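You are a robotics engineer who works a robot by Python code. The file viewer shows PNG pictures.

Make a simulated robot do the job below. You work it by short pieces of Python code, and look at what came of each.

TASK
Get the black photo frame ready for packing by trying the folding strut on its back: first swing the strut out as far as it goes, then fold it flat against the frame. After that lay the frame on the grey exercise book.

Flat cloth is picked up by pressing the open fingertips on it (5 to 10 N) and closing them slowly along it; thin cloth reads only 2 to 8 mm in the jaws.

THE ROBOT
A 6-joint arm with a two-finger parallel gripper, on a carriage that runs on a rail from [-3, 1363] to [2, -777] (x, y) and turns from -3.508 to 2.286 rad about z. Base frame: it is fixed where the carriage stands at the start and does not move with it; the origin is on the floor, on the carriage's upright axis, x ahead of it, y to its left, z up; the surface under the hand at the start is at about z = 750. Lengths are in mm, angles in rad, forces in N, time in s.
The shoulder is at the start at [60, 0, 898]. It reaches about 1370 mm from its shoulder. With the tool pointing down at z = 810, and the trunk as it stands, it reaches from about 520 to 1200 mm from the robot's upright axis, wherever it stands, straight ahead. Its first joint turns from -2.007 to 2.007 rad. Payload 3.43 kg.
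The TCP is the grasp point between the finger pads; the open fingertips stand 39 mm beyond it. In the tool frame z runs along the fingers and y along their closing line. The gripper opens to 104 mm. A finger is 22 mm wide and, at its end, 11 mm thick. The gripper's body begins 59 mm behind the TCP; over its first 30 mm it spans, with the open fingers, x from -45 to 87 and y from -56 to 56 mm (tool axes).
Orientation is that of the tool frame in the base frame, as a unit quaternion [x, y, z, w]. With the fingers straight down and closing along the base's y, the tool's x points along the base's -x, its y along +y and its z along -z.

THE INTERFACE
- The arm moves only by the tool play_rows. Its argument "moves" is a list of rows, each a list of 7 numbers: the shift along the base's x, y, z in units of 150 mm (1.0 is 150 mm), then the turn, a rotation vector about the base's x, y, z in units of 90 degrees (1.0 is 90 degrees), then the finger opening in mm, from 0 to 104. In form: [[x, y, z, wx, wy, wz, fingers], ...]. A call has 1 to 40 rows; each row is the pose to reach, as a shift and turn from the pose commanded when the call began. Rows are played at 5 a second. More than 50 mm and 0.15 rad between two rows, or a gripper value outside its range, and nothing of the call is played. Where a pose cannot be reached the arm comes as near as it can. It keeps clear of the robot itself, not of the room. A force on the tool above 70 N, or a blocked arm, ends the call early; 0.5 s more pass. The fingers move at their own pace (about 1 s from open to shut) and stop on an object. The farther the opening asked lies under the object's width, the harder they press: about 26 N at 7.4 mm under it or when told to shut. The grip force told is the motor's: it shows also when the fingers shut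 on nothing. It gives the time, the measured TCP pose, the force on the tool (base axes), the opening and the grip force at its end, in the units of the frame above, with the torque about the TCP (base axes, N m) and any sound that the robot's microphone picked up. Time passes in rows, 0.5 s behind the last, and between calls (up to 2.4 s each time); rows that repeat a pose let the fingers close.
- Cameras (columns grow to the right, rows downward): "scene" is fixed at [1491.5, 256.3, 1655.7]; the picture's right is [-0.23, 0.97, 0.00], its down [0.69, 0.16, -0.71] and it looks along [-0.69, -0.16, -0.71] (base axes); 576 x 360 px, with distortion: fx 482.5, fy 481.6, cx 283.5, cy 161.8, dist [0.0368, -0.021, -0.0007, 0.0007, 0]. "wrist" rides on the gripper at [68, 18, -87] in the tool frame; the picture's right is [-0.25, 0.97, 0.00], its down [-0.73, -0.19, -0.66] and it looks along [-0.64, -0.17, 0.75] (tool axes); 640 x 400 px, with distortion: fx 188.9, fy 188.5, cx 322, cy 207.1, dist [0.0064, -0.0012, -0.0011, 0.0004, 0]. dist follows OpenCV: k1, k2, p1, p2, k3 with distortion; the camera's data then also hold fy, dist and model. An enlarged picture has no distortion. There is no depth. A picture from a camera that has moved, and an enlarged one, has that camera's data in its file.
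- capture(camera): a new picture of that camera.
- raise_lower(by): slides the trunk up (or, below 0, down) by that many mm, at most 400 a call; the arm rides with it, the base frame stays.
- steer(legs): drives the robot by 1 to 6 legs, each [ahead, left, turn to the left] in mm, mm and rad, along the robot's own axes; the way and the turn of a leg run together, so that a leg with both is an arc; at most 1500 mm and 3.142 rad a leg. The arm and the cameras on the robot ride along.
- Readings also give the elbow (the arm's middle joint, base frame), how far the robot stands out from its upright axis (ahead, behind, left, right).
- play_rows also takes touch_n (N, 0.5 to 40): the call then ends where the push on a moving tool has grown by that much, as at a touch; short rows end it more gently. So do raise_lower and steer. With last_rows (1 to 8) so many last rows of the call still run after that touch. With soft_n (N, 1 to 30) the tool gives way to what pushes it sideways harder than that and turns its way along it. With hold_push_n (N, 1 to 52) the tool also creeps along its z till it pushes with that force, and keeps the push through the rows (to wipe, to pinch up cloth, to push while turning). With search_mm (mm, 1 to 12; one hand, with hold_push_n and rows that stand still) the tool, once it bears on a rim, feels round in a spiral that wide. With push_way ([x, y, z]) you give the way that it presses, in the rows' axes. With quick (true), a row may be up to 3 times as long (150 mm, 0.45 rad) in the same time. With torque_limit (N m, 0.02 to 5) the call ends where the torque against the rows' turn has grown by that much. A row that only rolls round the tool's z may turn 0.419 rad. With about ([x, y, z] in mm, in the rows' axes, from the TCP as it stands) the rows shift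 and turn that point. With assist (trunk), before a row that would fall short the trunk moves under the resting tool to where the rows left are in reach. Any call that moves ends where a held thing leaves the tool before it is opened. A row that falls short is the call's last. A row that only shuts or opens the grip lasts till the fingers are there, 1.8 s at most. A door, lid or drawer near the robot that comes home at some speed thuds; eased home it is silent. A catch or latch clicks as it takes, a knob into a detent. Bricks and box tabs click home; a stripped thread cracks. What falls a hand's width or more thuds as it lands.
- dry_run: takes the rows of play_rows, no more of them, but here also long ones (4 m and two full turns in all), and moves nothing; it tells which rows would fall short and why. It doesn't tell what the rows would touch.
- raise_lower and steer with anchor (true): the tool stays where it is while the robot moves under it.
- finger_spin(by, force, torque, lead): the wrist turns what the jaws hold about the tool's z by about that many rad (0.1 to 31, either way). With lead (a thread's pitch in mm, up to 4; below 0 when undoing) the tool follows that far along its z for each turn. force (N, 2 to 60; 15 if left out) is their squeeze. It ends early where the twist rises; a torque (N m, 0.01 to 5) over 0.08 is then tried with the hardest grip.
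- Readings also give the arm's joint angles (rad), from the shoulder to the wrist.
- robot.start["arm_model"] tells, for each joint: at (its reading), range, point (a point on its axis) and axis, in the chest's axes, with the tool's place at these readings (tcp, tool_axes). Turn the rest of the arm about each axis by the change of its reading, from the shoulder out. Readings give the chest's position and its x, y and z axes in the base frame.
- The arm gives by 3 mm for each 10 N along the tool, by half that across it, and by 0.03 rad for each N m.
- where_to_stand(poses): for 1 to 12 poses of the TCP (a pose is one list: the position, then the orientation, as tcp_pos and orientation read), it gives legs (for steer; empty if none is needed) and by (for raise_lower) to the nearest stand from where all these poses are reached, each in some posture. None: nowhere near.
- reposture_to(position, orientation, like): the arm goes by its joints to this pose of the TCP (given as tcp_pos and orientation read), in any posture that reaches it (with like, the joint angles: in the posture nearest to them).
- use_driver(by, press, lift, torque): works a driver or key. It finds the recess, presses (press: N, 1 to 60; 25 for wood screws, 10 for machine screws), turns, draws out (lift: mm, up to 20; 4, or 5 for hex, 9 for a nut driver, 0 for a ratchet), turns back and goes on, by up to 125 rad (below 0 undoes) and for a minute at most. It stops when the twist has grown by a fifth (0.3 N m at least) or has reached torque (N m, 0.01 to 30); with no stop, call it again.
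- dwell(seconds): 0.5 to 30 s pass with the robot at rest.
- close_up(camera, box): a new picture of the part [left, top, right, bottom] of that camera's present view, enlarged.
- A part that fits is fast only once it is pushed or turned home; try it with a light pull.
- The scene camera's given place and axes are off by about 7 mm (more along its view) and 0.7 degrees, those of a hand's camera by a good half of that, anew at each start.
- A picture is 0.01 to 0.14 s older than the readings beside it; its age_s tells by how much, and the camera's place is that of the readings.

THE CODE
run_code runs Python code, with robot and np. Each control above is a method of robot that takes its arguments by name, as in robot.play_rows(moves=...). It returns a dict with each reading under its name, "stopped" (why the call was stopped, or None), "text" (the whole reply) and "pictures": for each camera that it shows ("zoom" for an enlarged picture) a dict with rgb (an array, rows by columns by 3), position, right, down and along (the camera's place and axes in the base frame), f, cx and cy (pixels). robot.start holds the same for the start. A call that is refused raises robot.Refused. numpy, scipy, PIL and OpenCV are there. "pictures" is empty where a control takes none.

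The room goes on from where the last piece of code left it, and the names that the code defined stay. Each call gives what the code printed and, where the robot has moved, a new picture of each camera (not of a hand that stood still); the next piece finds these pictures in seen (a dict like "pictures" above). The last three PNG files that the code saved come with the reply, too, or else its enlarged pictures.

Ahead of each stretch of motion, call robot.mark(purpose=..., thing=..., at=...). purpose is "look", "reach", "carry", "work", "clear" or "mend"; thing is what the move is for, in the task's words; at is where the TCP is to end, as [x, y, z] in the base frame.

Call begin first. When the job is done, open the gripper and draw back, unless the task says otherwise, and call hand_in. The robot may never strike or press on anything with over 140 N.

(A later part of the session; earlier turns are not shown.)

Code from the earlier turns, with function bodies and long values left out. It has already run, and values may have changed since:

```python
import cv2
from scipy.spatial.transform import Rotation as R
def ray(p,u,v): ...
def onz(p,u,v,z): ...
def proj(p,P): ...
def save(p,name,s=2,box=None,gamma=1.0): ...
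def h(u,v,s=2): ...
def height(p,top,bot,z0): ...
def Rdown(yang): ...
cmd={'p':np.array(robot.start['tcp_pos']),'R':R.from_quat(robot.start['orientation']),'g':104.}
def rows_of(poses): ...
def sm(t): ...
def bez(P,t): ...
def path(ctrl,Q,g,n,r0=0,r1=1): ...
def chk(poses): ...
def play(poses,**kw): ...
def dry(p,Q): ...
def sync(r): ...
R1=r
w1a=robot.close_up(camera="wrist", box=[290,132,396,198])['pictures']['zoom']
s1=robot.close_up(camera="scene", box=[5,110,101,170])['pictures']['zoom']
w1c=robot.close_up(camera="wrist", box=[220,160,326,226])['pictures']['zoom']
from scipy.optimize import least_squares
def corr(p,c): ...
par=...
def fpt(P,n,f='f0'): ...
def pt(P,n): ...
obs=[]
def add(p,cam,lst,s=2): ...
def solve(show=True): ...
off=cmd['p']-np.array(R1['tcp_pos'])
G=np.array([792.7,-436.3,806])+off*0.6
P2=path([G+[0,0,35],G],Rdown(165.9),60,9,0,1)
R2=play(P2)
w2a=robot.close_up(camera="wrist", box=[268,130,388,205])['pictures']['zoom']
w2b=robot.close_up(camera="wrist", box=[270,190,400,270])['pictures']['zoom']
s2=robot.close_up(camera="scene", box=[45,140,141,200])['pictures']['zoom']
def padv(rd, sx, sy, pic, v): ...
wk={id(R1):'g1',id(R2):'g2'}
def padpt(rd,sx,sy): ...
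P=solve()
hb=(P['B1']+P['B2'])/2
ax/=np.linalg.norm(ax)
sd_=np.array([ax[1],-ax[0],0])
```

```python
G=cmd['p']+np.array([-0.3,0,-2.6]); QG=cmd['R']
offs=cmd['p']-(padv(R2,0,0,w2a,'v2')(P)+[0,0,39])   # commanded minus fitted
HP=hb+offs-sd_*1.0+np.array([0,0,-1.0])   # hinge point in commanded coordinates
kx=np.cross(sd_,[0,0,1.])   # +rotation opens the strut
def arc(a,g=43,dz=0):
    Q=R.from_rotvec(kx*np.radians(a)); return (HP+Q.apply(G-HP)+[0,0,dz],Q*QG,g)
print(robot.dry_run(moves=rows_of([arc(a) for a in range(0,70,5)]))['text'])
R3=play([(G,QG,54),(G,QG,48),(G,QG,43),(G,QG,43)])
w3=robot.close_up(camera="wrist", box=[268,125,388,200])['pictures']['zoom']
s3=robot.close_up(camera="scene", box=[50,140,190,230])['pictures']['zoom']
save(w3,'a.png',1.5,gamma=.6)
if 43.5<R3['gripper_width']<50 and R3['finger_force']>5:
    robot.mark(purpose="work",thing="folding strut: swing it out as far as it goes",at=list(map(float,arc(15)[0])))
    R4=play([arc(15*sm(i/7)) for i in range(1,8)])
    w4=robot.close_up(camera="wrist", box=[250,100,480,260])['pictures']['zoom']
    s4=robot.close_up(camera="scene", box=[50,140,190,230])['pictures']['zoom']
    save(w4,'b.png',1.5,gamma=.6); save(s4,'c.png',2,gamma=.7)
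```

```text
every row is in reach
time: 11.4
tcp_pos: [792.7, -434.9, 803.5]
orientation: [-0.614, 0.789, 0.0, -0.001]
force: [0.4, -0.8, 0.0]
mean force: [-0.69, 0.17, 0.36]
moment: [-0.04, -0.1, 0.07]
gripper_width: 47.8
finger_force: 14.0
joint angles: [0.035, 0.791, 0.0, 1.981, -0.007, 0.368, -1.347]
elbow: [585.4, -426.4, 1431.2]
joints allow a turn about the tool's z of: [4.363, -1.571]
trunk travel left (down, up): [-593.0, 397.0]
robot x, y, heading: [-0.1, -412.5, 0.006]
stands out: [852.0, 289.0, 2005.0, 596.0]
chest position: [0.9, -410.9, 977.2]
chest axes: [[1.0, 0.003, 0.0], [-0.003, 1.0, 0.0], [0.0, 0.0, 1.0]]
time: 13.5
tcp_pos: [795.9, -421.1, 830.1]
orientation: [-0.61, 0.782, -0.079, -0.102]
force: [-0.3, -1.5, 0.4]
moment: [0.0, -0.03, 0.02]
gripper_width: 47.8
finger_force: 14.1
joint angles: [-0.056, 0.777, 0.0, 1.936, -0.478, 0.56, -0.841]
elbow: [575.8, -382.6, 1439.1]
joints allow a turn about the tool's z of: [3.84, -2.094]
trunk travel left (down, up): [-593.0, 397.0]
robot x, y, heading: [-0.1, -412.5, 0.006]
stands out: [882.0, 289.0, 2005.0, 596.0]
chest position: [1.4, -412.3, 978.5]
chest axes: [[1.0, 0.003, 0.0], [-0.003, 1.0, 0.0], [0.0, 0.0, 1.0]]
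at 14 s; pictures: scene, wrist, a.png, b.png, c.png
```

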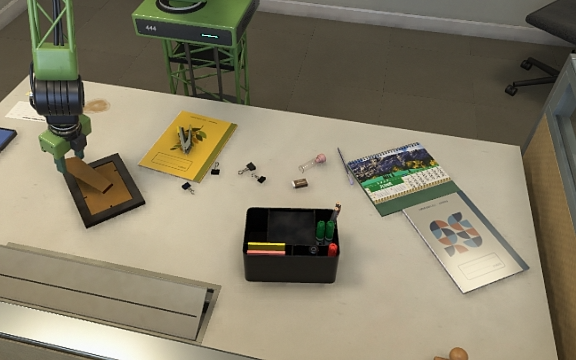

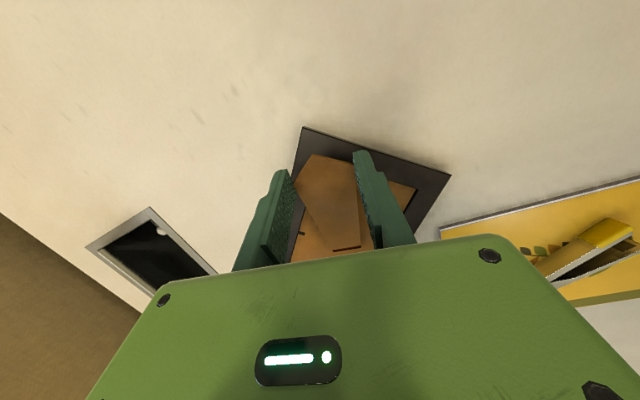

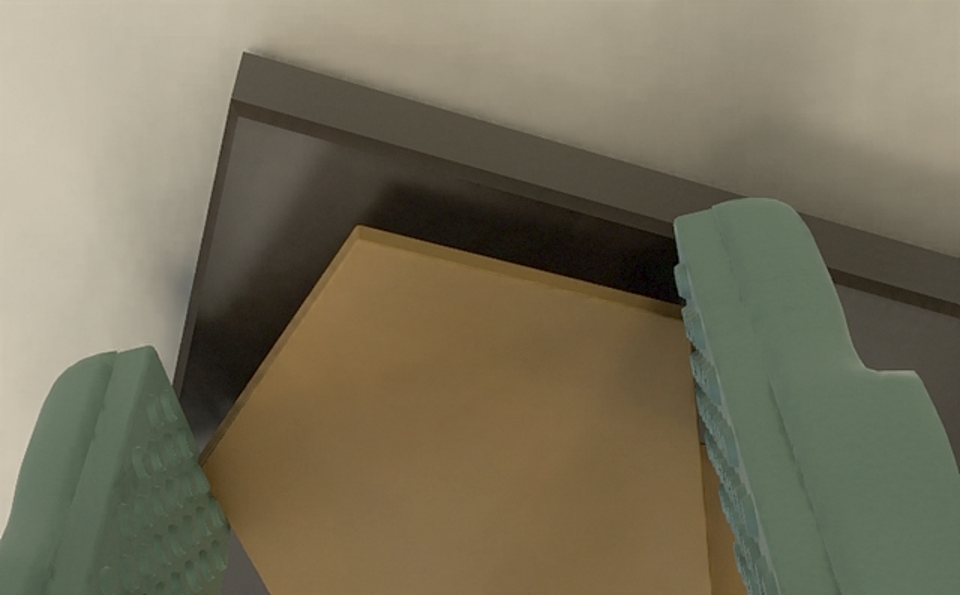

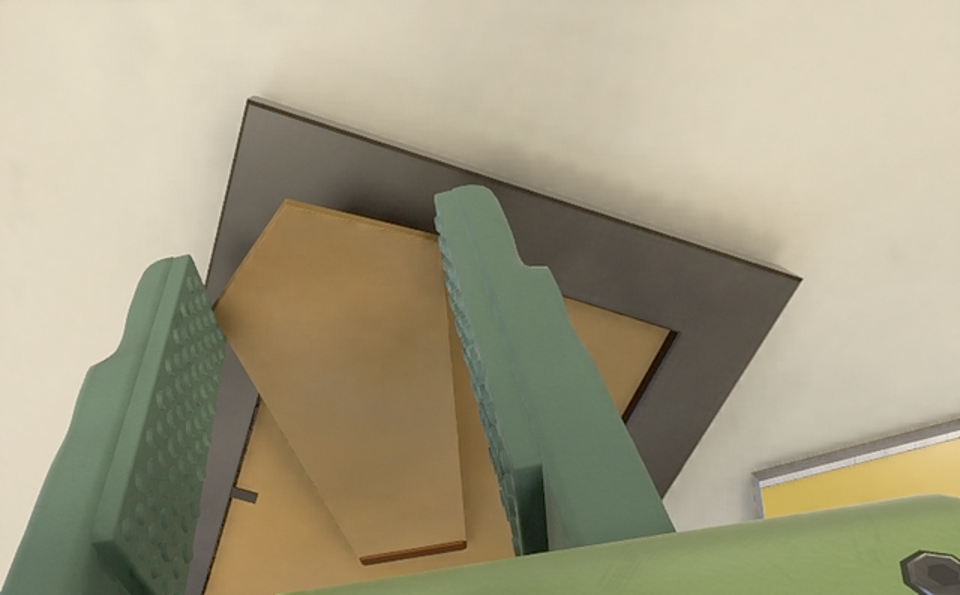

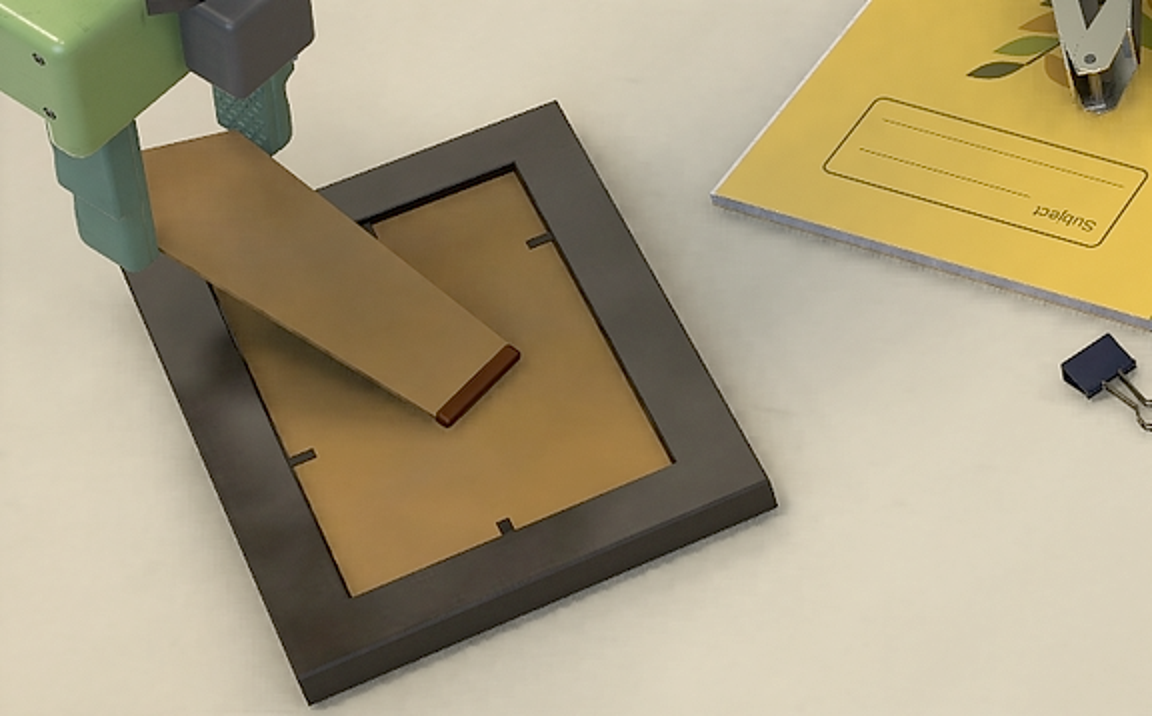

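```python
feat={'B':(556,101),'b':(514,166),'tabBC':(538,241),'C':(770,490),'c':(672,461),'D':(307,690),'d':(351,594),'tabAD':(303,458),'hinge2':(515,355),'hinge1':(445,422)}
def gray(p): return cv2.cvtColor(p['rgb'],cv2.COLOR_RGB2GRAY).astype(np.float32)
def track(p0,p1,feat=feat,w=9,sr=18):
    a,b=gray(p0),gray(p1); a=cv2.copyMakeBorder(a,40,40,40,40,cv2.BORDER_REPLICATE); b=cv2.copyMakeBorder(b,40,40,40,40,cv2.BORDER_REPLICATE); out={}
    for k,(u,v) in feat.items():
        u=u//2+40;v=v//2+40
        m=cv2.matchTemplate(b[v-w-sr:v+w+sr+1,u-w-sr:u+w+sr+1],a[v-w:v+w+1,u-w:u+w+1],cv2.TM_CCOEFF_NORMED)
        j,i=np.unravel_index(m[1:-1,1:-1].argmax(),m[1:-1,1:-1].shape); j+=1;i+=1
        sub=lambda l,c,r:(l-r)/(2*(l-2*c+r))
        out[k]=np.array([i-sr+sub(*m[j,i-1:i+2]),j-sr+sub(*m[j-1:j+2,i])]).round(1)
    return out
print(track(s3,s4))
def look():
    w=robot.close_up(camera="wrist", box=[250,100,480,260])['pictures']['zoom']
    s=robot.close_up(camera="scene", box=[50,140,190,230])['pictures']['zoom']
    save(w,'b.png',1.5,gamma=.6); save(s,'c.png',2,gamma=.7); print(track(s3,s)); return w,s
robot.mark(purpose="work",thing="folding strut: swing it out as far as it goes",at=list(map(float,arc(24)[0])))
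R5=play([arc(15+9*sm(i/5)) for i in range(1,6)],touch_n=5)
w5,s5=look()
```

```text
{'B': array([1.6, 0. ]), 'b': array([ 1.7, -0.2]), 'tabBC': array([ 1.9, -0.3]), 'C': array([ 2.9, -0.6]), 'c': array([ 3. , -0.4]), 'D': array([ 3.1, -0.6]), 'd': array([ 3. , -0.3]), 'tabAD': array([ 2.5, -0.2]), 'hinge2': array([ 2.6, -0.1]), 'hinge1': array([2.9, 0.1])}
time: 15.0
tcp_pos: [799.1, -408.8, 844.5]
orientation: [-0.602, 0.771, -0.127, -0.163]
force: [-0.7, -0.2, 0.1]
moment: [-0.06, -0.07, -0.01]
gripper_width: 47.8
finger_force: 13.8
joint angles: [-0.112, 0.787, 0.0, 1.901, -0.618, 0.709, -0.684]
elbow: [577.3, -354.6, 1433.7]
joints allow a turn about the tool's z of: [3.665, -2.269]
trunk travel left (down, up): [-593.0, 397.0]
robot x, y, heading: [-0.1, -412.5, 0.006]
stands out: [895.0, 288.0, 2005.0, 596.0]
chest position: [1.5, -412.2, 978.5]
chest axes: [[1.0, 0.003, -0.0001], [-0.003, 1.0, 0.0], [0.0001, 0.0, 1.0]]
{'B': array([3.3, 0.1]), 'b': array([3.7, 0.3]), 'tabBC': array([3.9, 0.2]), 'C': array([ 4.9, -0.8]), 'c': array([ 5. , -0.1]), 'D': array([6. , 0.7]), 'd': array([5.3, 0.3]), 'tabAD': array([4.7, 0.7]), 'hinge2': array([4.8, 0.9]), 'hinge1': array([5.1, 1.1])}
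at 15 s; pictures: scene, wrist, b.png, c.png
```

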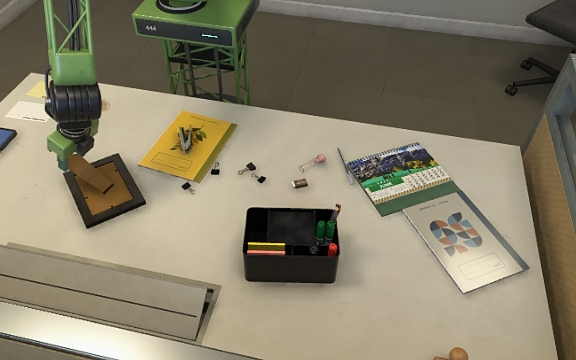

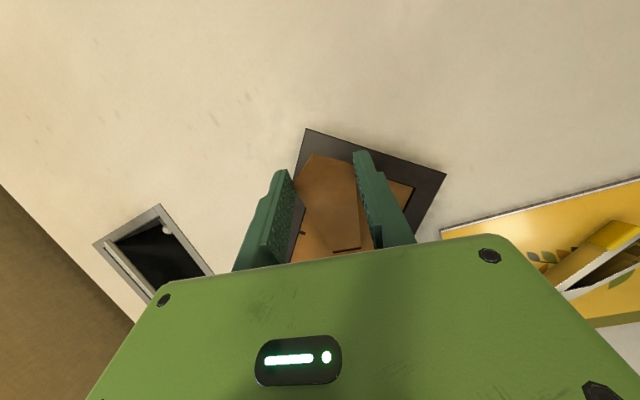

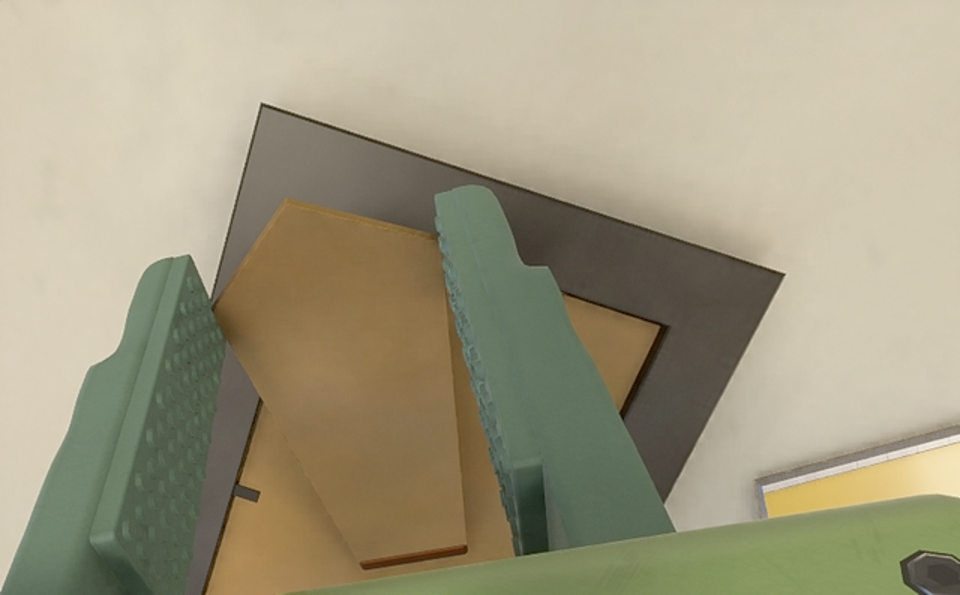

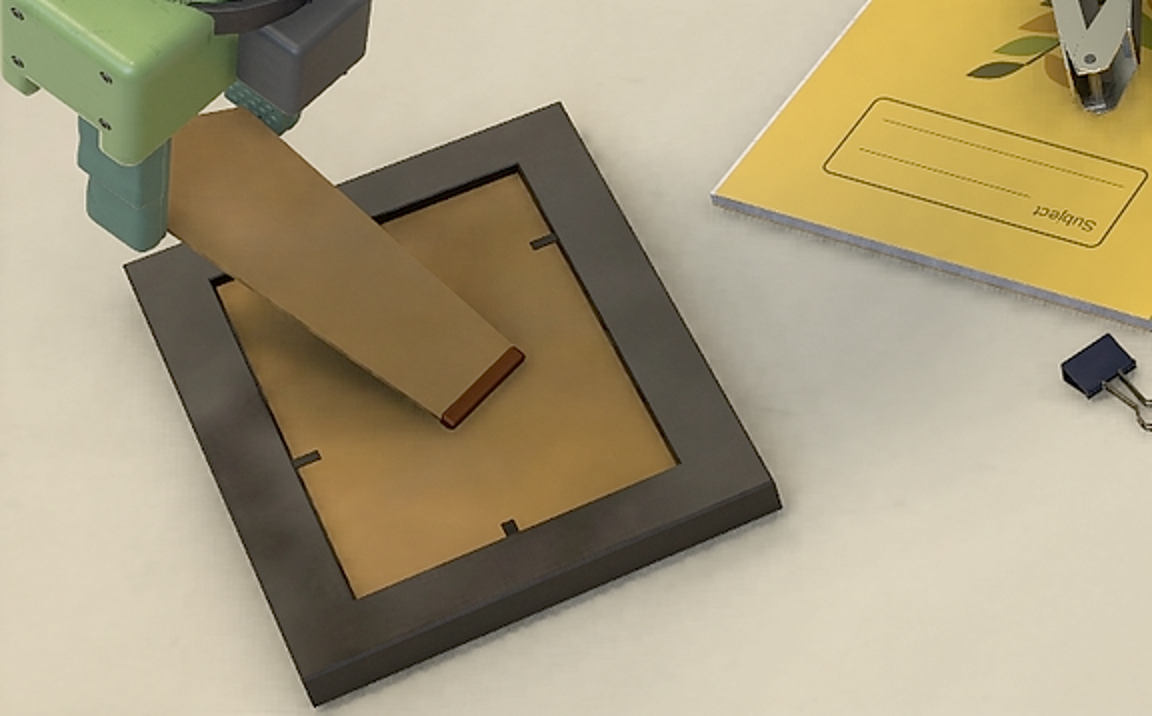

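```python
robot.mark(purpose="work",thing="folding strut: swing it out as far as it goes",at=list(map(float,arc(32)[0])))
R6=play([arc(24+8*sm(i/5)) for i in range(1,6)],touch_n=5)
w6,s6=look()
feat5={'A':(128,268),'a':(214,283),'B':(559,104),'b':(520,168),'C':(776,492),'D':(312,692),'hinge2':(519,356),'hinge1':(449,422)}
print(track(s5,s6,feat5))
```

```text
time: 16.6
tcp_pos: [802.4, -395.6, 853.8]
orientation: [-0.593, 0.757, -0.169, -0.216]
force: [0.6, -0.3, 0.6]
moment: [0.04, 0.08, -0.05]
gripper_width: 47.8
finger_force: 13.9
joint angles: [-0.159, 0.801, 0.0, 1.868, -0.703, 0.85, -0.59]
elbow: [583.9, -325.0, 1425.7]
joints allow a turn about the tool's z of: [3.491, -2.269]
trunk travel left (down, up): [-593.0, 397.0]
robot x, y, heading: [-0.1, -412.5, 0.006]
stands out: [904.0, 288.0, 2005.0, 596.0]
chest position: [1.5, -412.2, 978.5]
chest axes: [[1.0, 0.003, -0.0001], [-0.003, 1.0, 0.0], [0.0001, 0.0, 1.0]]
{'B': array([4. , 0.3]), 'b': array([4.4, 0.1]), 'tabBC': array([5. , 0.2]), 'C': array([ 7.1, -0.5]), 'c': array([6.8, 0. ]), 'D': array([8.1, 0.7]), 'd': array([7.2, 0.3]), 'tabAD': array([6.2, 0.8]), 'hinge2': array([6.1, 1.1]), 'hinge1': array([6.5, 1.3])}
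{'A': array([1. , 0.3]), 'a': array([1. , 0.1]), 'B': array([0.8, 0.1]), 'b': array([0.9, 0. ]), 'C': array([ 1.9, -0.1]), 'D': array([ 2.1, -0. ]), 'hinge2': array([1.6, 0.1]), 'hinge1': array([1.8, 0.1])}
at 17 s; pictures: scene, wrist, b.png, c.png
```

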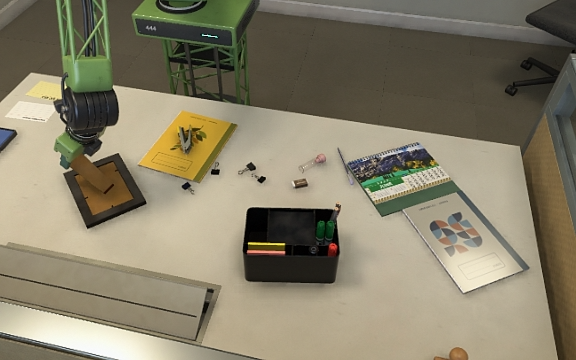

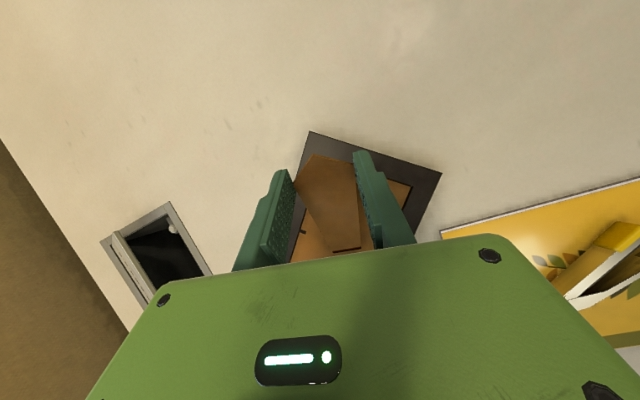

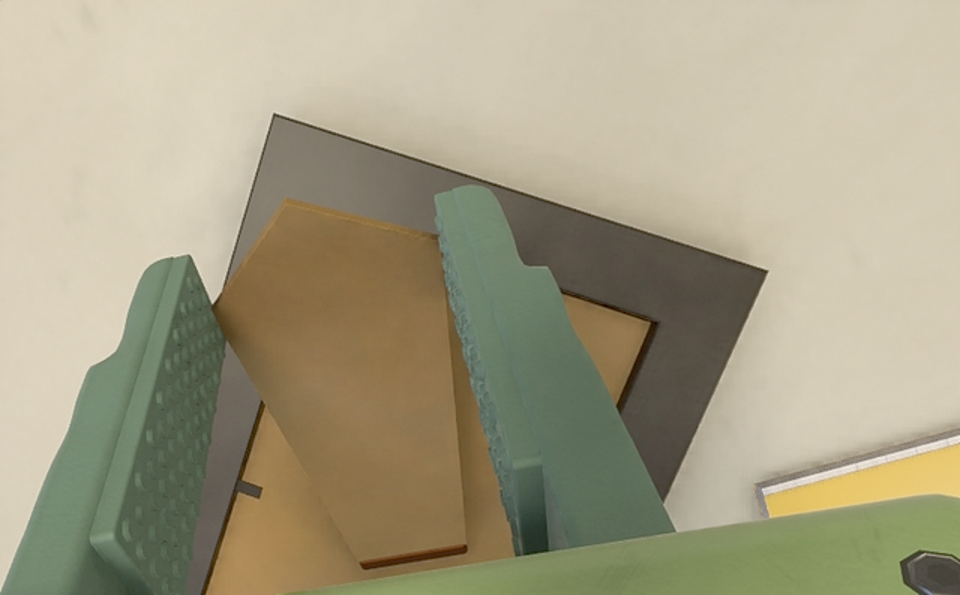

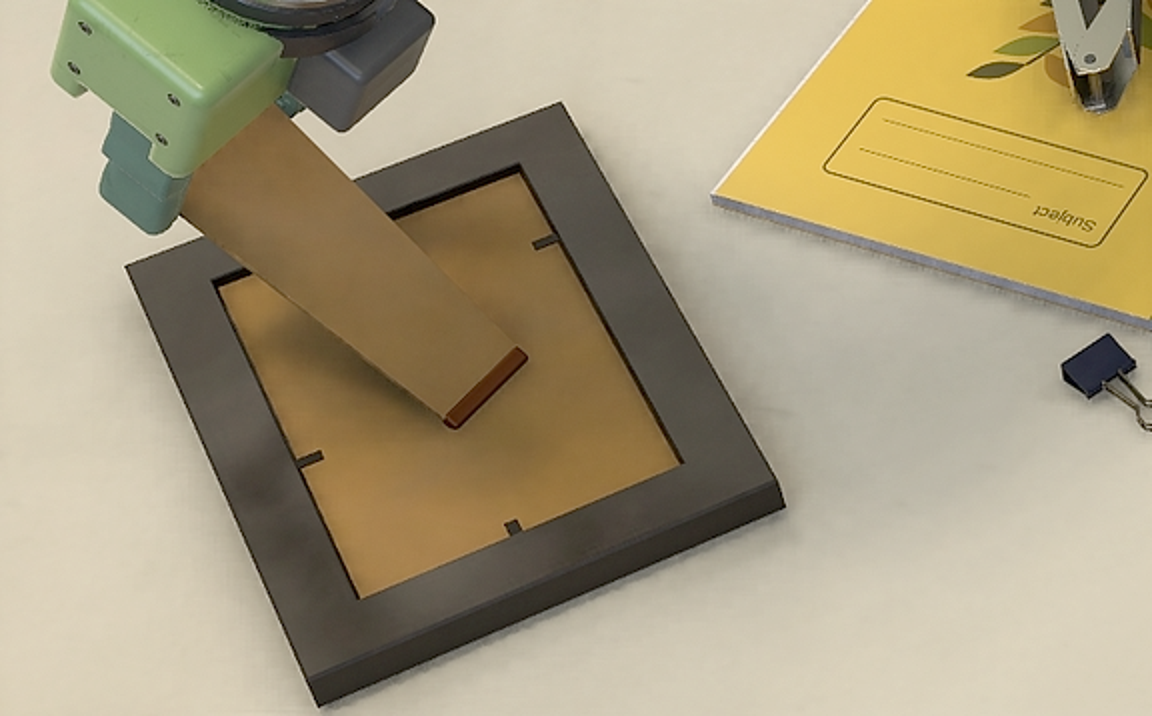

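```python
robot.mark(purpose="work",thing="folding strut: swing it out as far as it goes",at=list(map(float,arc(40)[0])))
R7=play([arc(32+8*sm(i/5)) for i in range(1,6)],touch_n=5)
w7,s7=look()
print(track(s6,s7,feat5))
```

```text
time: 18.1
tcp_pos: [806.1, -380.7, 861.0]
orientation: [-0.579, 0.741, -0.208, -0.269]
force: [0.0, 0.1, -1.5]
moment: [-0.03, 0.01, 0.01]
gripper_width: 47.8
finger_force: 13.9
joint angles: [-0.204, 0.827, 0.0, 1.827, -0.757, 0.993, -0.531]
elbow: [585.8, -301.0, 1413.7]
joints allow a turn about the tool's z of: [3.491, -2.443]
trunk travel left (down, up): [-593.0, 397.0]
robot x, y, heading: [-0.1, -412.5, 0.006]
stands out: [913.0, 288.0, 2005.0, 596.0]
chest position: [1.5, -412.2, 978.5]
chest axes: [[1.0, 0.003, -0.0001], [-0.003, 1.0, 0.0], [0.0001, 0.0, 1.0]]
{'B': array([ 9.7, -2. ]), 'b': array([ 9.9, -2. ]), 'tabBC': array([10.8, -0.8]), 'C': array([13.9,  2.7]), 'c': array([13.3,  1.6]), 'D': array([14. ,  2.4]), 'd': array([13.6,  2.2]), 'tabAD': array([12.2,  0.3]), 'hinge2': array([12.1,  1.4]), 'hinge1': array([12.3,  1.7])}
{'A': array([ 4.2, -3.9]), 'a': array([ 4.8, -2.9]), 'B': array([ 5.4, -2.8]), 'b': array([ 5.3, -2.3]), 'C': array([6.9, 3.2]), 'D': array([6.1, 1.7]), 'hinge2': array([6.2, 0.3]), 'hinge1': array([6.3, 0.5])}
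at 18 s; pictures: scene, wrist, b.png, c.png
```

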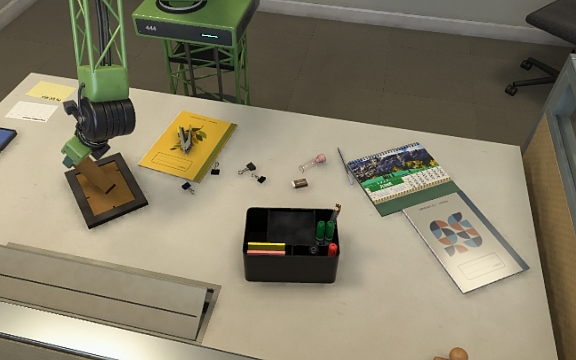

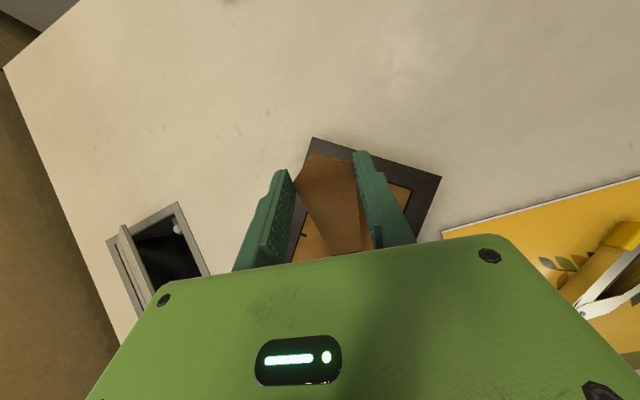

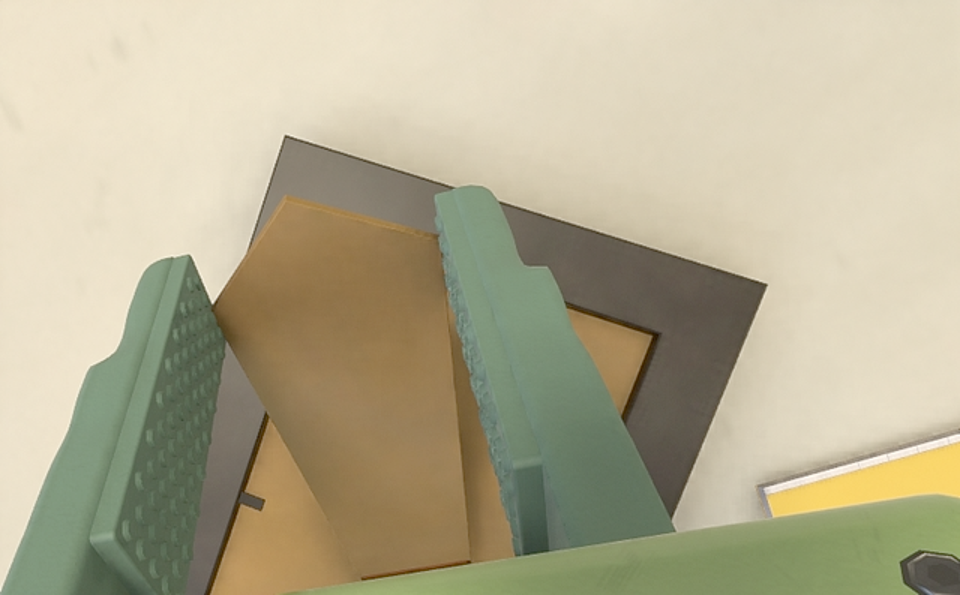

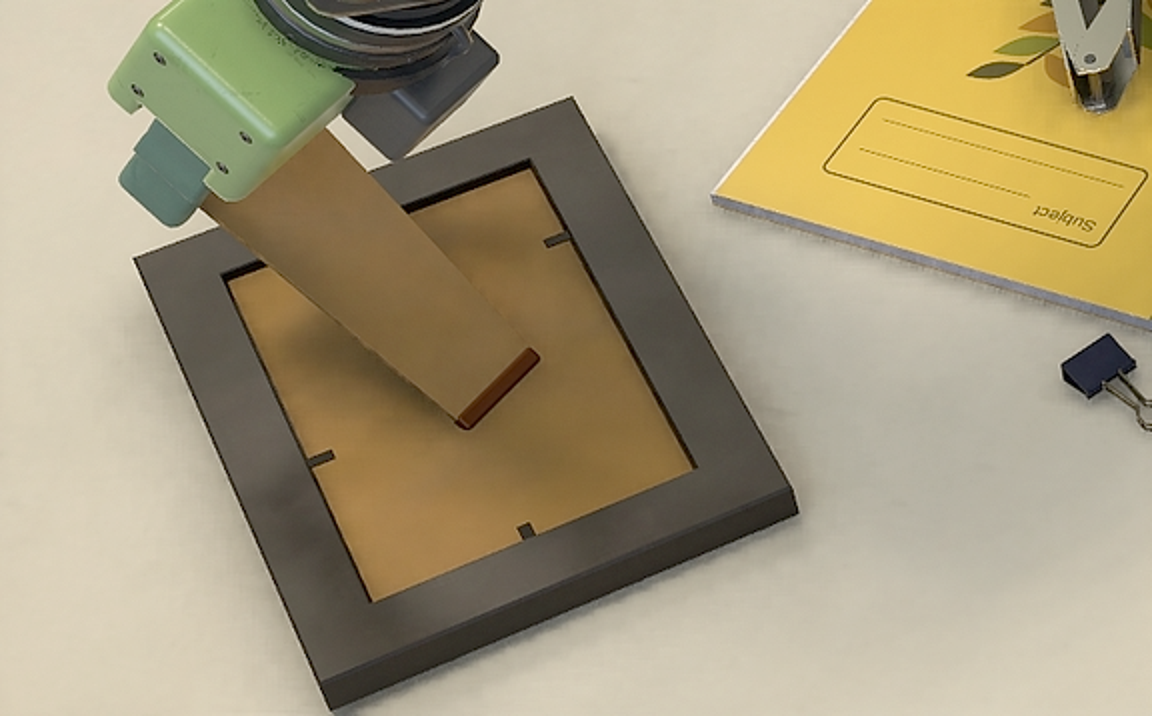

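```python
H0=hb+np.array([0,0,-1.0])
def fitpose(w,s,wo,so,ws=1.5,ss=2,x0=None):
    def model(x,n):
        p=pt(P,n)
        if n in('S1','S2','T','T_u','S2_u'): p=H0+R.from_rotvec(kx*np.radians(x[6]-6.96)).apply(p-H0)
        return H0+x[:3]+R.from_rotvec(np.radians(x[3:6])).apply(p-H0)
    def res(x):
        cw=corr(w,P['wc']+x[7:13]*np.array([1,1,1,.003,.003,.003])); cs=corr(s,P['sc'])
        return np.r_[np.concatenate([proj(cw,model(x,n))-h(*uv,ws) for n,uv in wo]+[proj(cs,model(x,n))-h(*uv,ss) for n,uv in so])/.7,x[7:13]]
    if x0 is None: x0=np.r_[np.zeros(6),30,np.zeros(6)]
    r=least_squares(res,x0); sd=np.sqrt(np.diag(np.linalg.inv(r.jac.T@r.jac)))
    print('shift',r.x[:3],'rot deg',r.x[3:6],'strut',r.x[6].round(2),'+-',sd[6].round(2),'rms',r.fun.std().round(2),'view',r.x[7:]); return r.x
x6=fitpose(w6,s6,[('A_ch',(273,113)),('B_ch',(768,270)),('b_top',(658,322)),('T',(286,205)),('S1',(215,306)),('t3',(263,489)),('t4',(260,499))],
 [('A_ch',(124,267)),('B_top',(561,101)),('C_bot',(786,507)),('D_bot',(319,707)),('d_top',(359,599)),('c_top',(685,462)),('b_top',(522,163))])
x7=fitpose(w7,s7,[('A_ch',(285,135)),('B_ch',(767,284)),('b_top',(661,334)),('T',(286,202)),('S1',(215,307)),('t3',(265,500)),('t4',(262,511))],
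 [('A_ch',(133,259)),('B_top',(572,96)),('C_bot',(799,513)),('D_bot',(331,711)),('d_top',(371,603)),('c_top',(698,467)),('b_top',(532,158))])
```

```text
shift [-1.59  2.68 -1.73] rot deg [-0.38 -0.01  0.81] strut 37.85 +- 0.3 rms 1.38 view [ 0.45  1.18  0.6  -1.6   0.63  0.48]
shift [-0.25  8.02  0.97] rot deg [-1.58  0.81  0.64] strut 41.51 +- 0.33 rms 1.2 view [ 0.95  1.65  0.74 -1.76  0.91  0.75]
at 18 s; pictures: none, as the robot has not moved
```

```python
robot.mark(purpose="work",thing="folding strut: swing it out as far as it goes",at=list(map(float,arc(43,dz=2)[0])))
R8=play([arc(40+3*sm(i/3),dz=2*sm(i/3)) for i in range(1,4)],touch_n=5)
w8,s8=look()
print(track(s7,s8,feat5))
```

```text
time: 19.3
tcp_pos: [807.4, -375.8, 867.4]
orientation: [-0.573, 0.733, -0.224, -0.29]
force: [0.3, -0.7, -0.6]
moment: [0.06, 0.04, 0.01]
gripper_width: 47.8
finger_force: 14.0
joint angles: [-0.22, 0.838, 0.0, 1.806, -0.775, 1.056, -0.517]
elbow: [587.3, -291.7, 1404.6]
joints allow a turn about the tool's z of: [3.491, -2.443]
trunk travel left (down, up): [-593.0, 397.0]
robot x, y, heading: [-0.1, -412.5, 0.006]
stands out: [918.0, 289.0, 2005.0, 596.0]
chest position: [1.4, -412.2, 978.5]
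chest axes: [[1.0, 0.003, 0.0], [-0.003, 1.0, 0.0], [0.0, 0.0, 1.0]]
{'B': array([ 9.6, -6.7]), 'b': array([ 9.9, -6.1]), 'tabBC': array([11. , -3.9]), 'C': array([14.9,  3.3]), 'c': array([14.8,  3.2]), 'D': array([14.9,  3. ]), 'd': array([14.3,  1.9]), 'tabAD': array([12.1, -1.9]), 'hinge2': array([12.6, -0.3]), 'hinge1': array([13.1,  0.1])}
{'A': array([-1.6, -6.4]), 'a': array([-1. , -5.3]), 'B': array([ 0.1, -4.7]), 'b': array([-0.1, -4.1]), 'C': array([1.8, 2.4]), 'D': array([ 0.1, -1.4]), 'hinge2': array([ 0.8, -1.8]), 'hinge1': array([ 0.9, -1.3])}
at 19 s; pictures: scene, wrist, b.png, c.png
```

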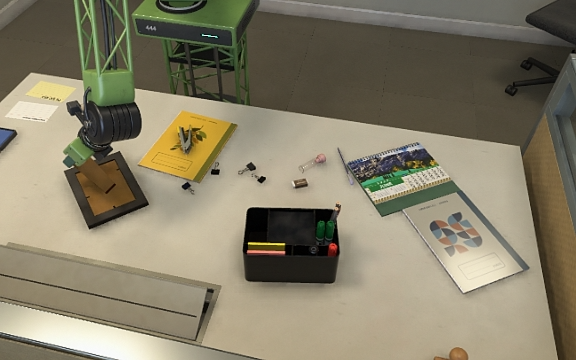

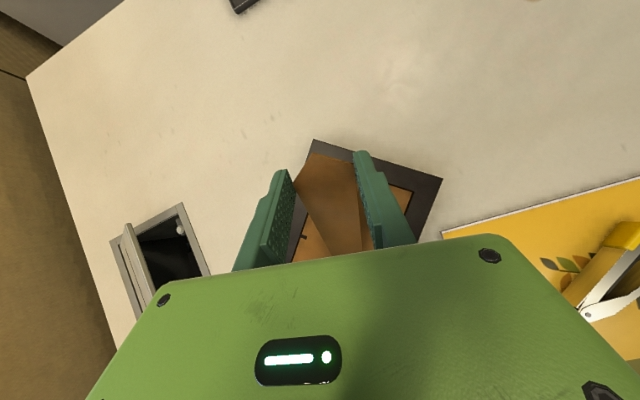

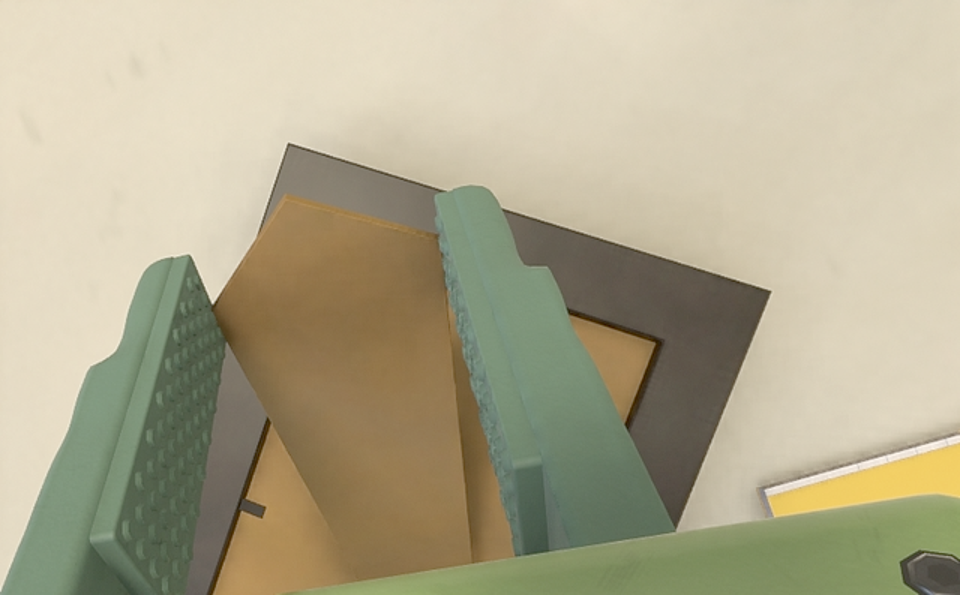

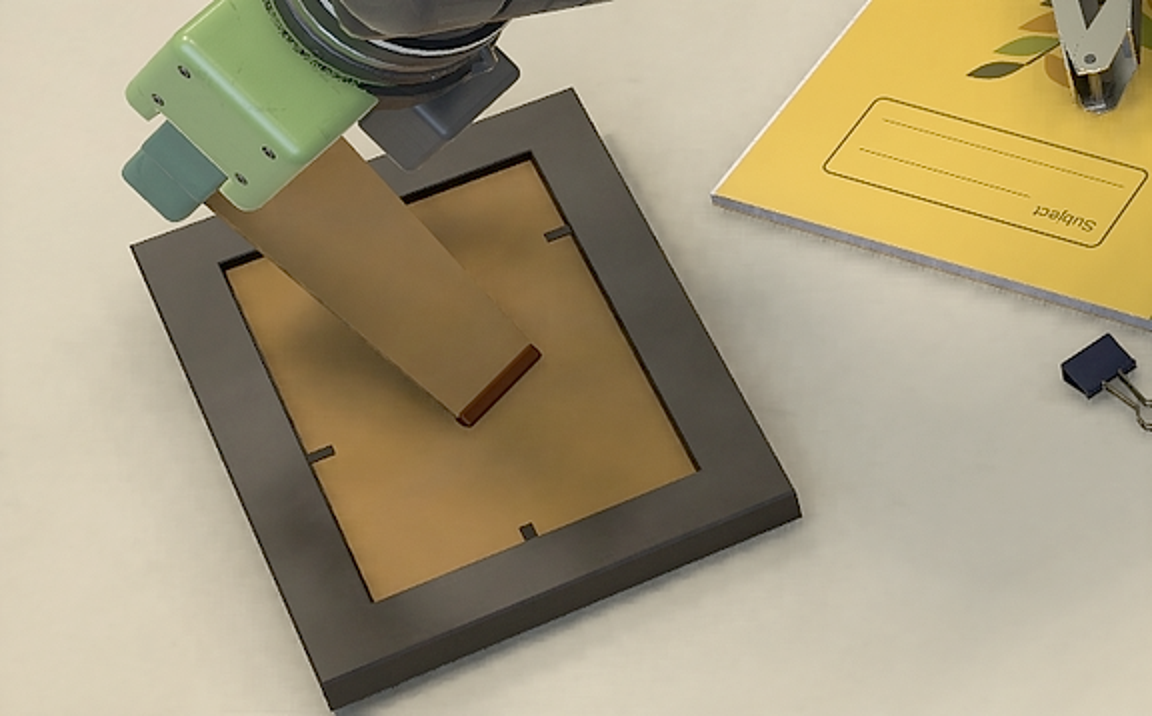

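```python
x8=fitpose(w8,s8,[('A_ch',(288,143)),('B_ch',(771,291)),('b_top',(663,341)),('T',(285,201)),('S1',(215,307)),('t3',(266,507)),('t4',(263,518))],
 [('A_ch',(130,246)),('B_top',(572,87)),('C_bot',(802,516)),('D_bot',(333,712)),('d_top',(373,602)),('c_top',(701,469)),('b_top',(532,150))])
# depth of the strut corners on the pads
cw=corr(w8,P['wc']); Q8=R.from_quat(R8['orientation']); p8=np.array(R8['tcp_pos'])
o,d=ray(cw,*h(215,307,1.5)); o=Q8.inv().apply(o-p8); d=Q8.inv().apply(d); print(o+d*(-24-o[1])/d[1])
for n in('S1','S2'):
    p=H0+R.from_rotvec(kx*np.radians(x8[6]-6.96)).apply(P[n]-H0); p=H0+x8[:3]+R.from_rotvec(np.radians(x8[3:6])).apply(p-H0)
    c2=corr(w8,P['wc']+x8[7:13]*np.array([1,1,1,.003,.003,.003])); pc=np.c_[c2['right'],c2['down'],c2['along']].T@(p-c2['position'])
    print(n,Q8.inv().apply(cw['position']+np.c_[cw['right'],cw['down'],cw['along']]@pc-p8))
```

```text
shift [0.59 9.69 3.84] rot deg [-3.25  1.68  0.59] strut 41.26 +- 0.34 rms 1.2 view [ 0.97  1.41  0.55 -1.78  0.71  0.51]
[ -2.83 -24.    35.32]
S1 [ -3.43 -24.7   35.18]
S2 [ 1.23 23.11 34.88]
at 19 s; pictures: none, as the robot has not moved
```

```python
gt=np.array([-1,0,35.]); gp=cmd['p']+cmd['R'].apply(gt)
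rad=np.linalg.norm((G+QG.apply(gt)-HP)-((G+QG.apply(gt)-HP)@kx)*kx)
th0=np.arcsin((gp[2]-HP[2]-5)/rad); HP2=gp-rad*np.cos(th0)*sd_; HP2[2]=HP[2]
th1=np.arcsin((798.3-35-HP[2])/rad)
print(rad,np.degrees([th0,th1]),HP2-HP)
poses=[]
for i in range(1,15):
    s=sm(i/14); th=th0+(th1-th0)*s
    Q=R.from_rotvec(kx*np.radians(43*(1-s)))*QG
    g=HP2+rad*(np.cos(th)*sd_+np.array([0,0,np.sin(th)]))+[0,0,5*(1-sm(i/3))]
    poses.append((g-Q.apply(gt),Q,43))
chk(poses); print(poses[-1][0])
robot.mark(purpose="work",thing="folding strut: fold it flat against the frame",at=list(map(float,poses[-1][0])))
R9=play(poses)
w9,s9=look()
s9z=robot.close_up(camera="scene", box=[50,145,146,205])['pictures']['zoom']; save(s9z,'a.png',2,gamma=.6)
```

```text
107.92836364637698 [46.78  3.  ] [0.65 3.27 0.  ]
max step 9.441394501554683 0.07986280644329745
[ 792.38 -432.93  798.3 ]
time: 22.4
tcp_pos: [792.2, -433.2, 799.5]
orientation: [-0.615, 0.789, 0.0, -0.001]
force: [0.3, 0.6, -0.7]
moment: [-0.06, 0.04, -0.03]
gripper_width: 47.8
finger_force: 13.8
joint angles: [0.031, 0.798, 0.0, 1.983, -0.007, 0.361, -1.347]
elbow: [589.1, -428.5, 1426.9]
joints allow a turn about the tool's z of: [4.363, -1.571]
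trunk travel left (down, up): [-593.0, 397.0]
robot x, y, heading: [-0.1, -412.5, 0.006]
stands out: [852.0, 288.0, 2005.0, 596.0]
chest position: [1.4, -412.2, 978.5]
chest axes: [[1.0, 0.0031, -0.0001], [-0.0031, 1.0, 0.0], [0.0001, 0.0, 1.0]]
{'B': array([ 3.7, -0.2]), 'b': array([ 4.2, -0.5]), 'tabBC': array([ 4.9, -0.6]), 'C': array([ 7.1, -3. ]), 'c': array([ 6.9, -1.6]), 'D': array([ 9. , -0.2]), 'd': array([ 8. , -0.4]), 'tabAD': array([6.8, 0. ]), 'hinge2': array([ 6. , -0.8]), 'hinge1': array([ 6.7, -0.9])}
at 22 s; pictures: scene, wrist, b.png, c.png, a.png
```

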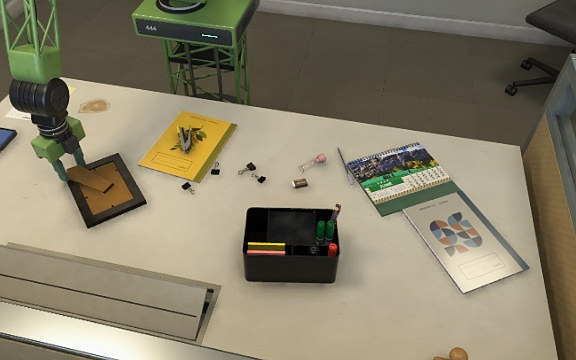

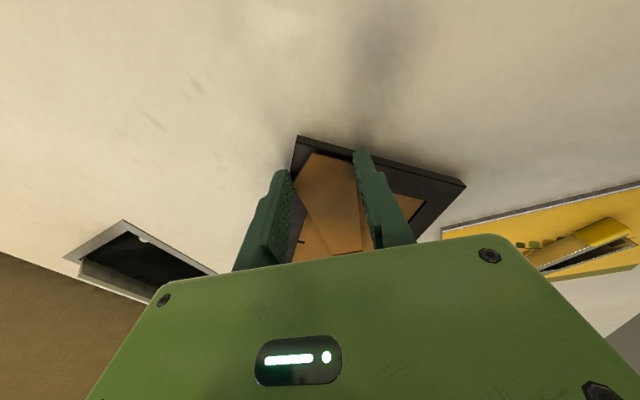

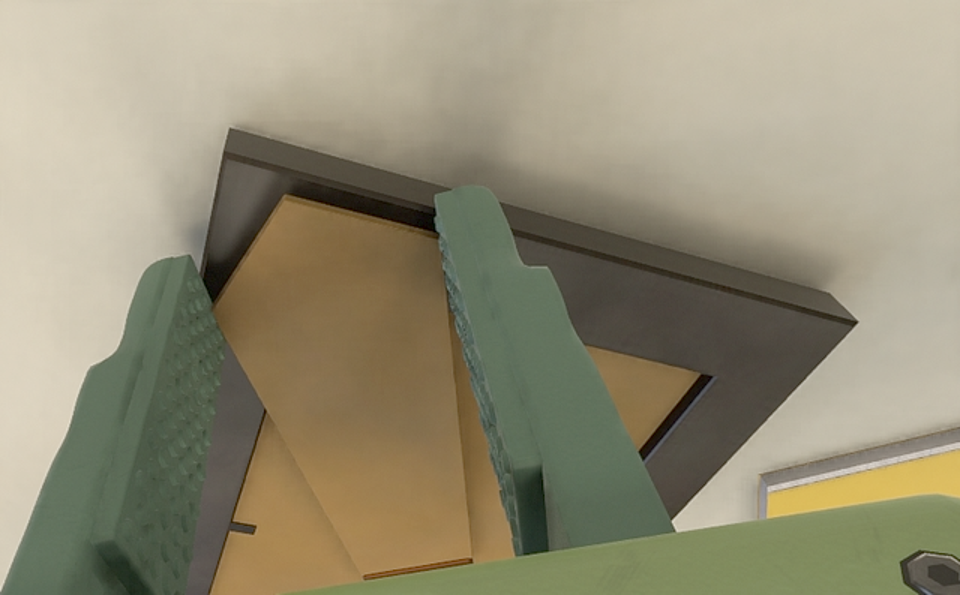

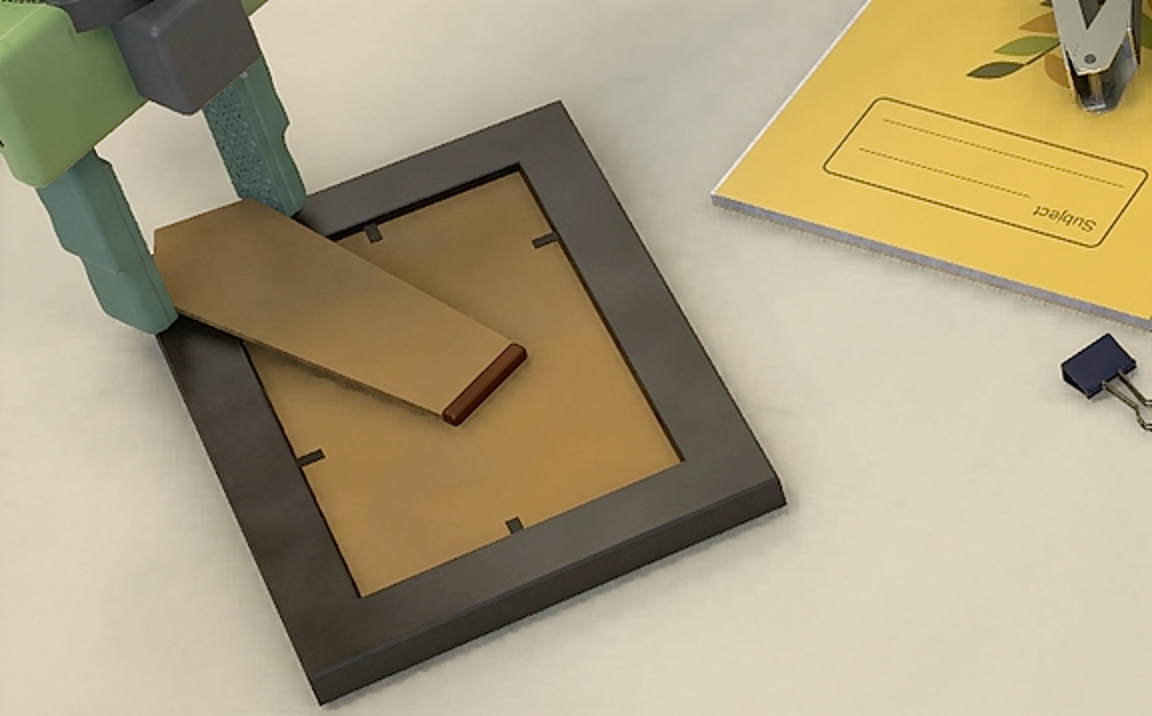

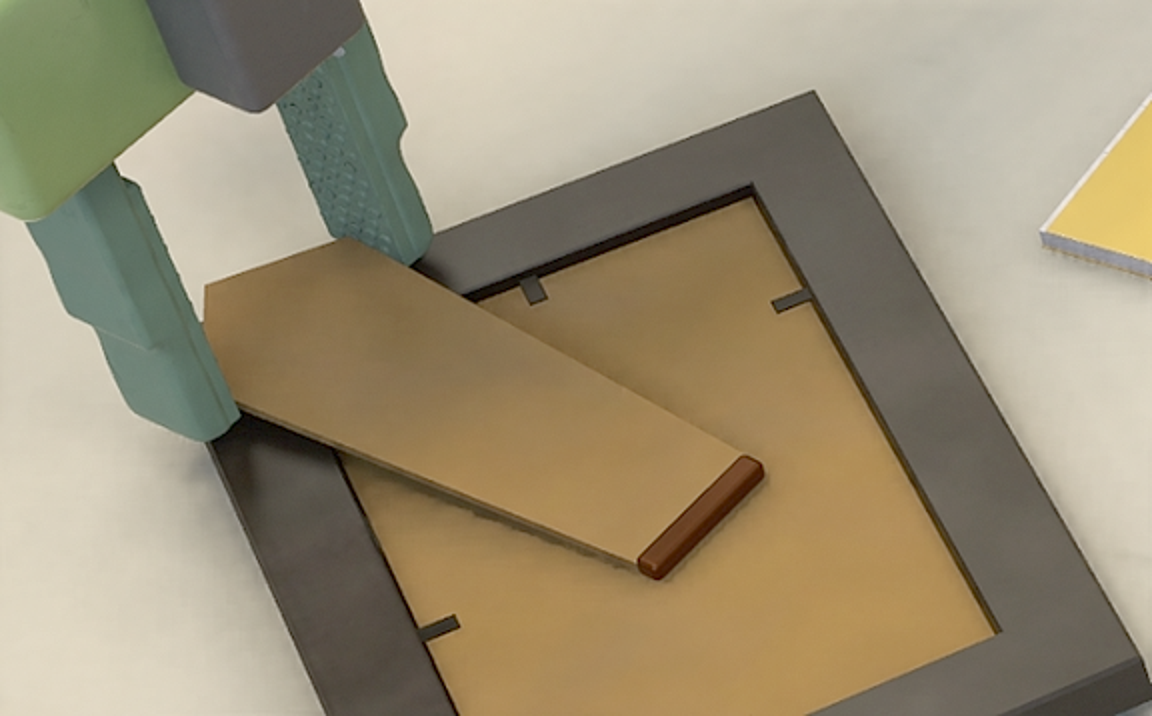

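```python
p0=cmd['p'].copy(); up=np.array([0,0,1.])
pp=p0-sd_*4
robot.mark(purpose="work",thing="folding strut: fold it flat against the frame",at=[float(pp[0]),float(pp[1]),798.])
r=play([(p0,QG,54),(p0+up*3,QG,54),(p0+up*10-sd_*2,QG,54),(pp+up*15,QG,54),(pp+up*15,QG,16)])
if r['gripper_width']<24 and not r['stopped']:
    R10=play([(pp+up*z,QG,16) for z in (11,7,4,2,0.5,-1,-2,-3,-4)],touch_n=5)
w10,s10=look()
s10z=robot.close_up(camera="scene", box=[50,145,146,205])['pictures']['zoom']; save(s10z,'a.png',2,gamma=.6)
```

```text
time: 24.5
tcp_pos: [792.6, -428.4, 811.3]
orientation: [-0.615, 0.789, 0.0, -0.001]
force: [0.3, 0.7, 0.3]
moment: [-0.01, 0.0, -0.01]
gripper_width: 15.8
finger_force: 0.0
joint angles: [0.026, 0.78, 0.0, 1.977, -0.007, 0.386, -1.342]
elbow: [578.9, -421.9, 1436.3]
joints allow a turn about the tool's z of: [4.363, -1.571]
trunk travel left (down, up): [-593.0, 397.0]
robot x, y, heading: [-0.1, -412.5, 0.006]
stands out: [853.0, 289.0, 2005.0, 596.0]
chest position: [1.4, -412.2, 978.5]
chest axes: [[1.0, 0.003, 0.0], [-0.003, 1.0, 0.0], [0.0, 0.0, 1.0]]
time: 26.8
tcp_pos: [794.1, -429.1, 792.9]
orientation: [-0.615, 0.789, 0.0, -0.001]
force: [-0.4, -1.1, 0.0]
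moment: [0.01, 0.01, -0.02]
gripper_width: 15.6
finger_force: 0.0
joint angles: [0.024, 0.805, 0.0, 1.979, -0.007, 0.358, -1.34]
elbow: [593.1, -422.8, 1424.1]
joints allow a turn about the tool's z of: [4.363, -1.571]
trunk travel left (down, up): [-593.0, 397.0]
robot x, y, heading: [-0.1, -412.5, 0.006]
stands out: [854.0, 288.0, 2005.0, 596.0]
chest position: [1.4, -412.2, 978.5]
chest axes: [[1.0, 0.003, -0.0001], [-0.003, 1.0, 0.0], [0.0001, 0.0, 1.0]]
{'B': array([ 3.4, -1. ]), 'b': array([ 4. , -0.8]), 'tabBC': array([ 4.7, -0.9]), 'C': array([ 7.1, -3.1]), 'c': array([ 6.9, -1.9]), 'D': array([ 8.8, -0.7]), 'd': array([ 7.9, -0.9]), 'tabAD': array([ 6.3, -0.2]), 'hinge2': array([ 5.8, -1.1]), 'hinge1': array([ 6.2, -0.9])}
at 27 s; pictures: scene, wrist, b.png, c.png, a.png
```

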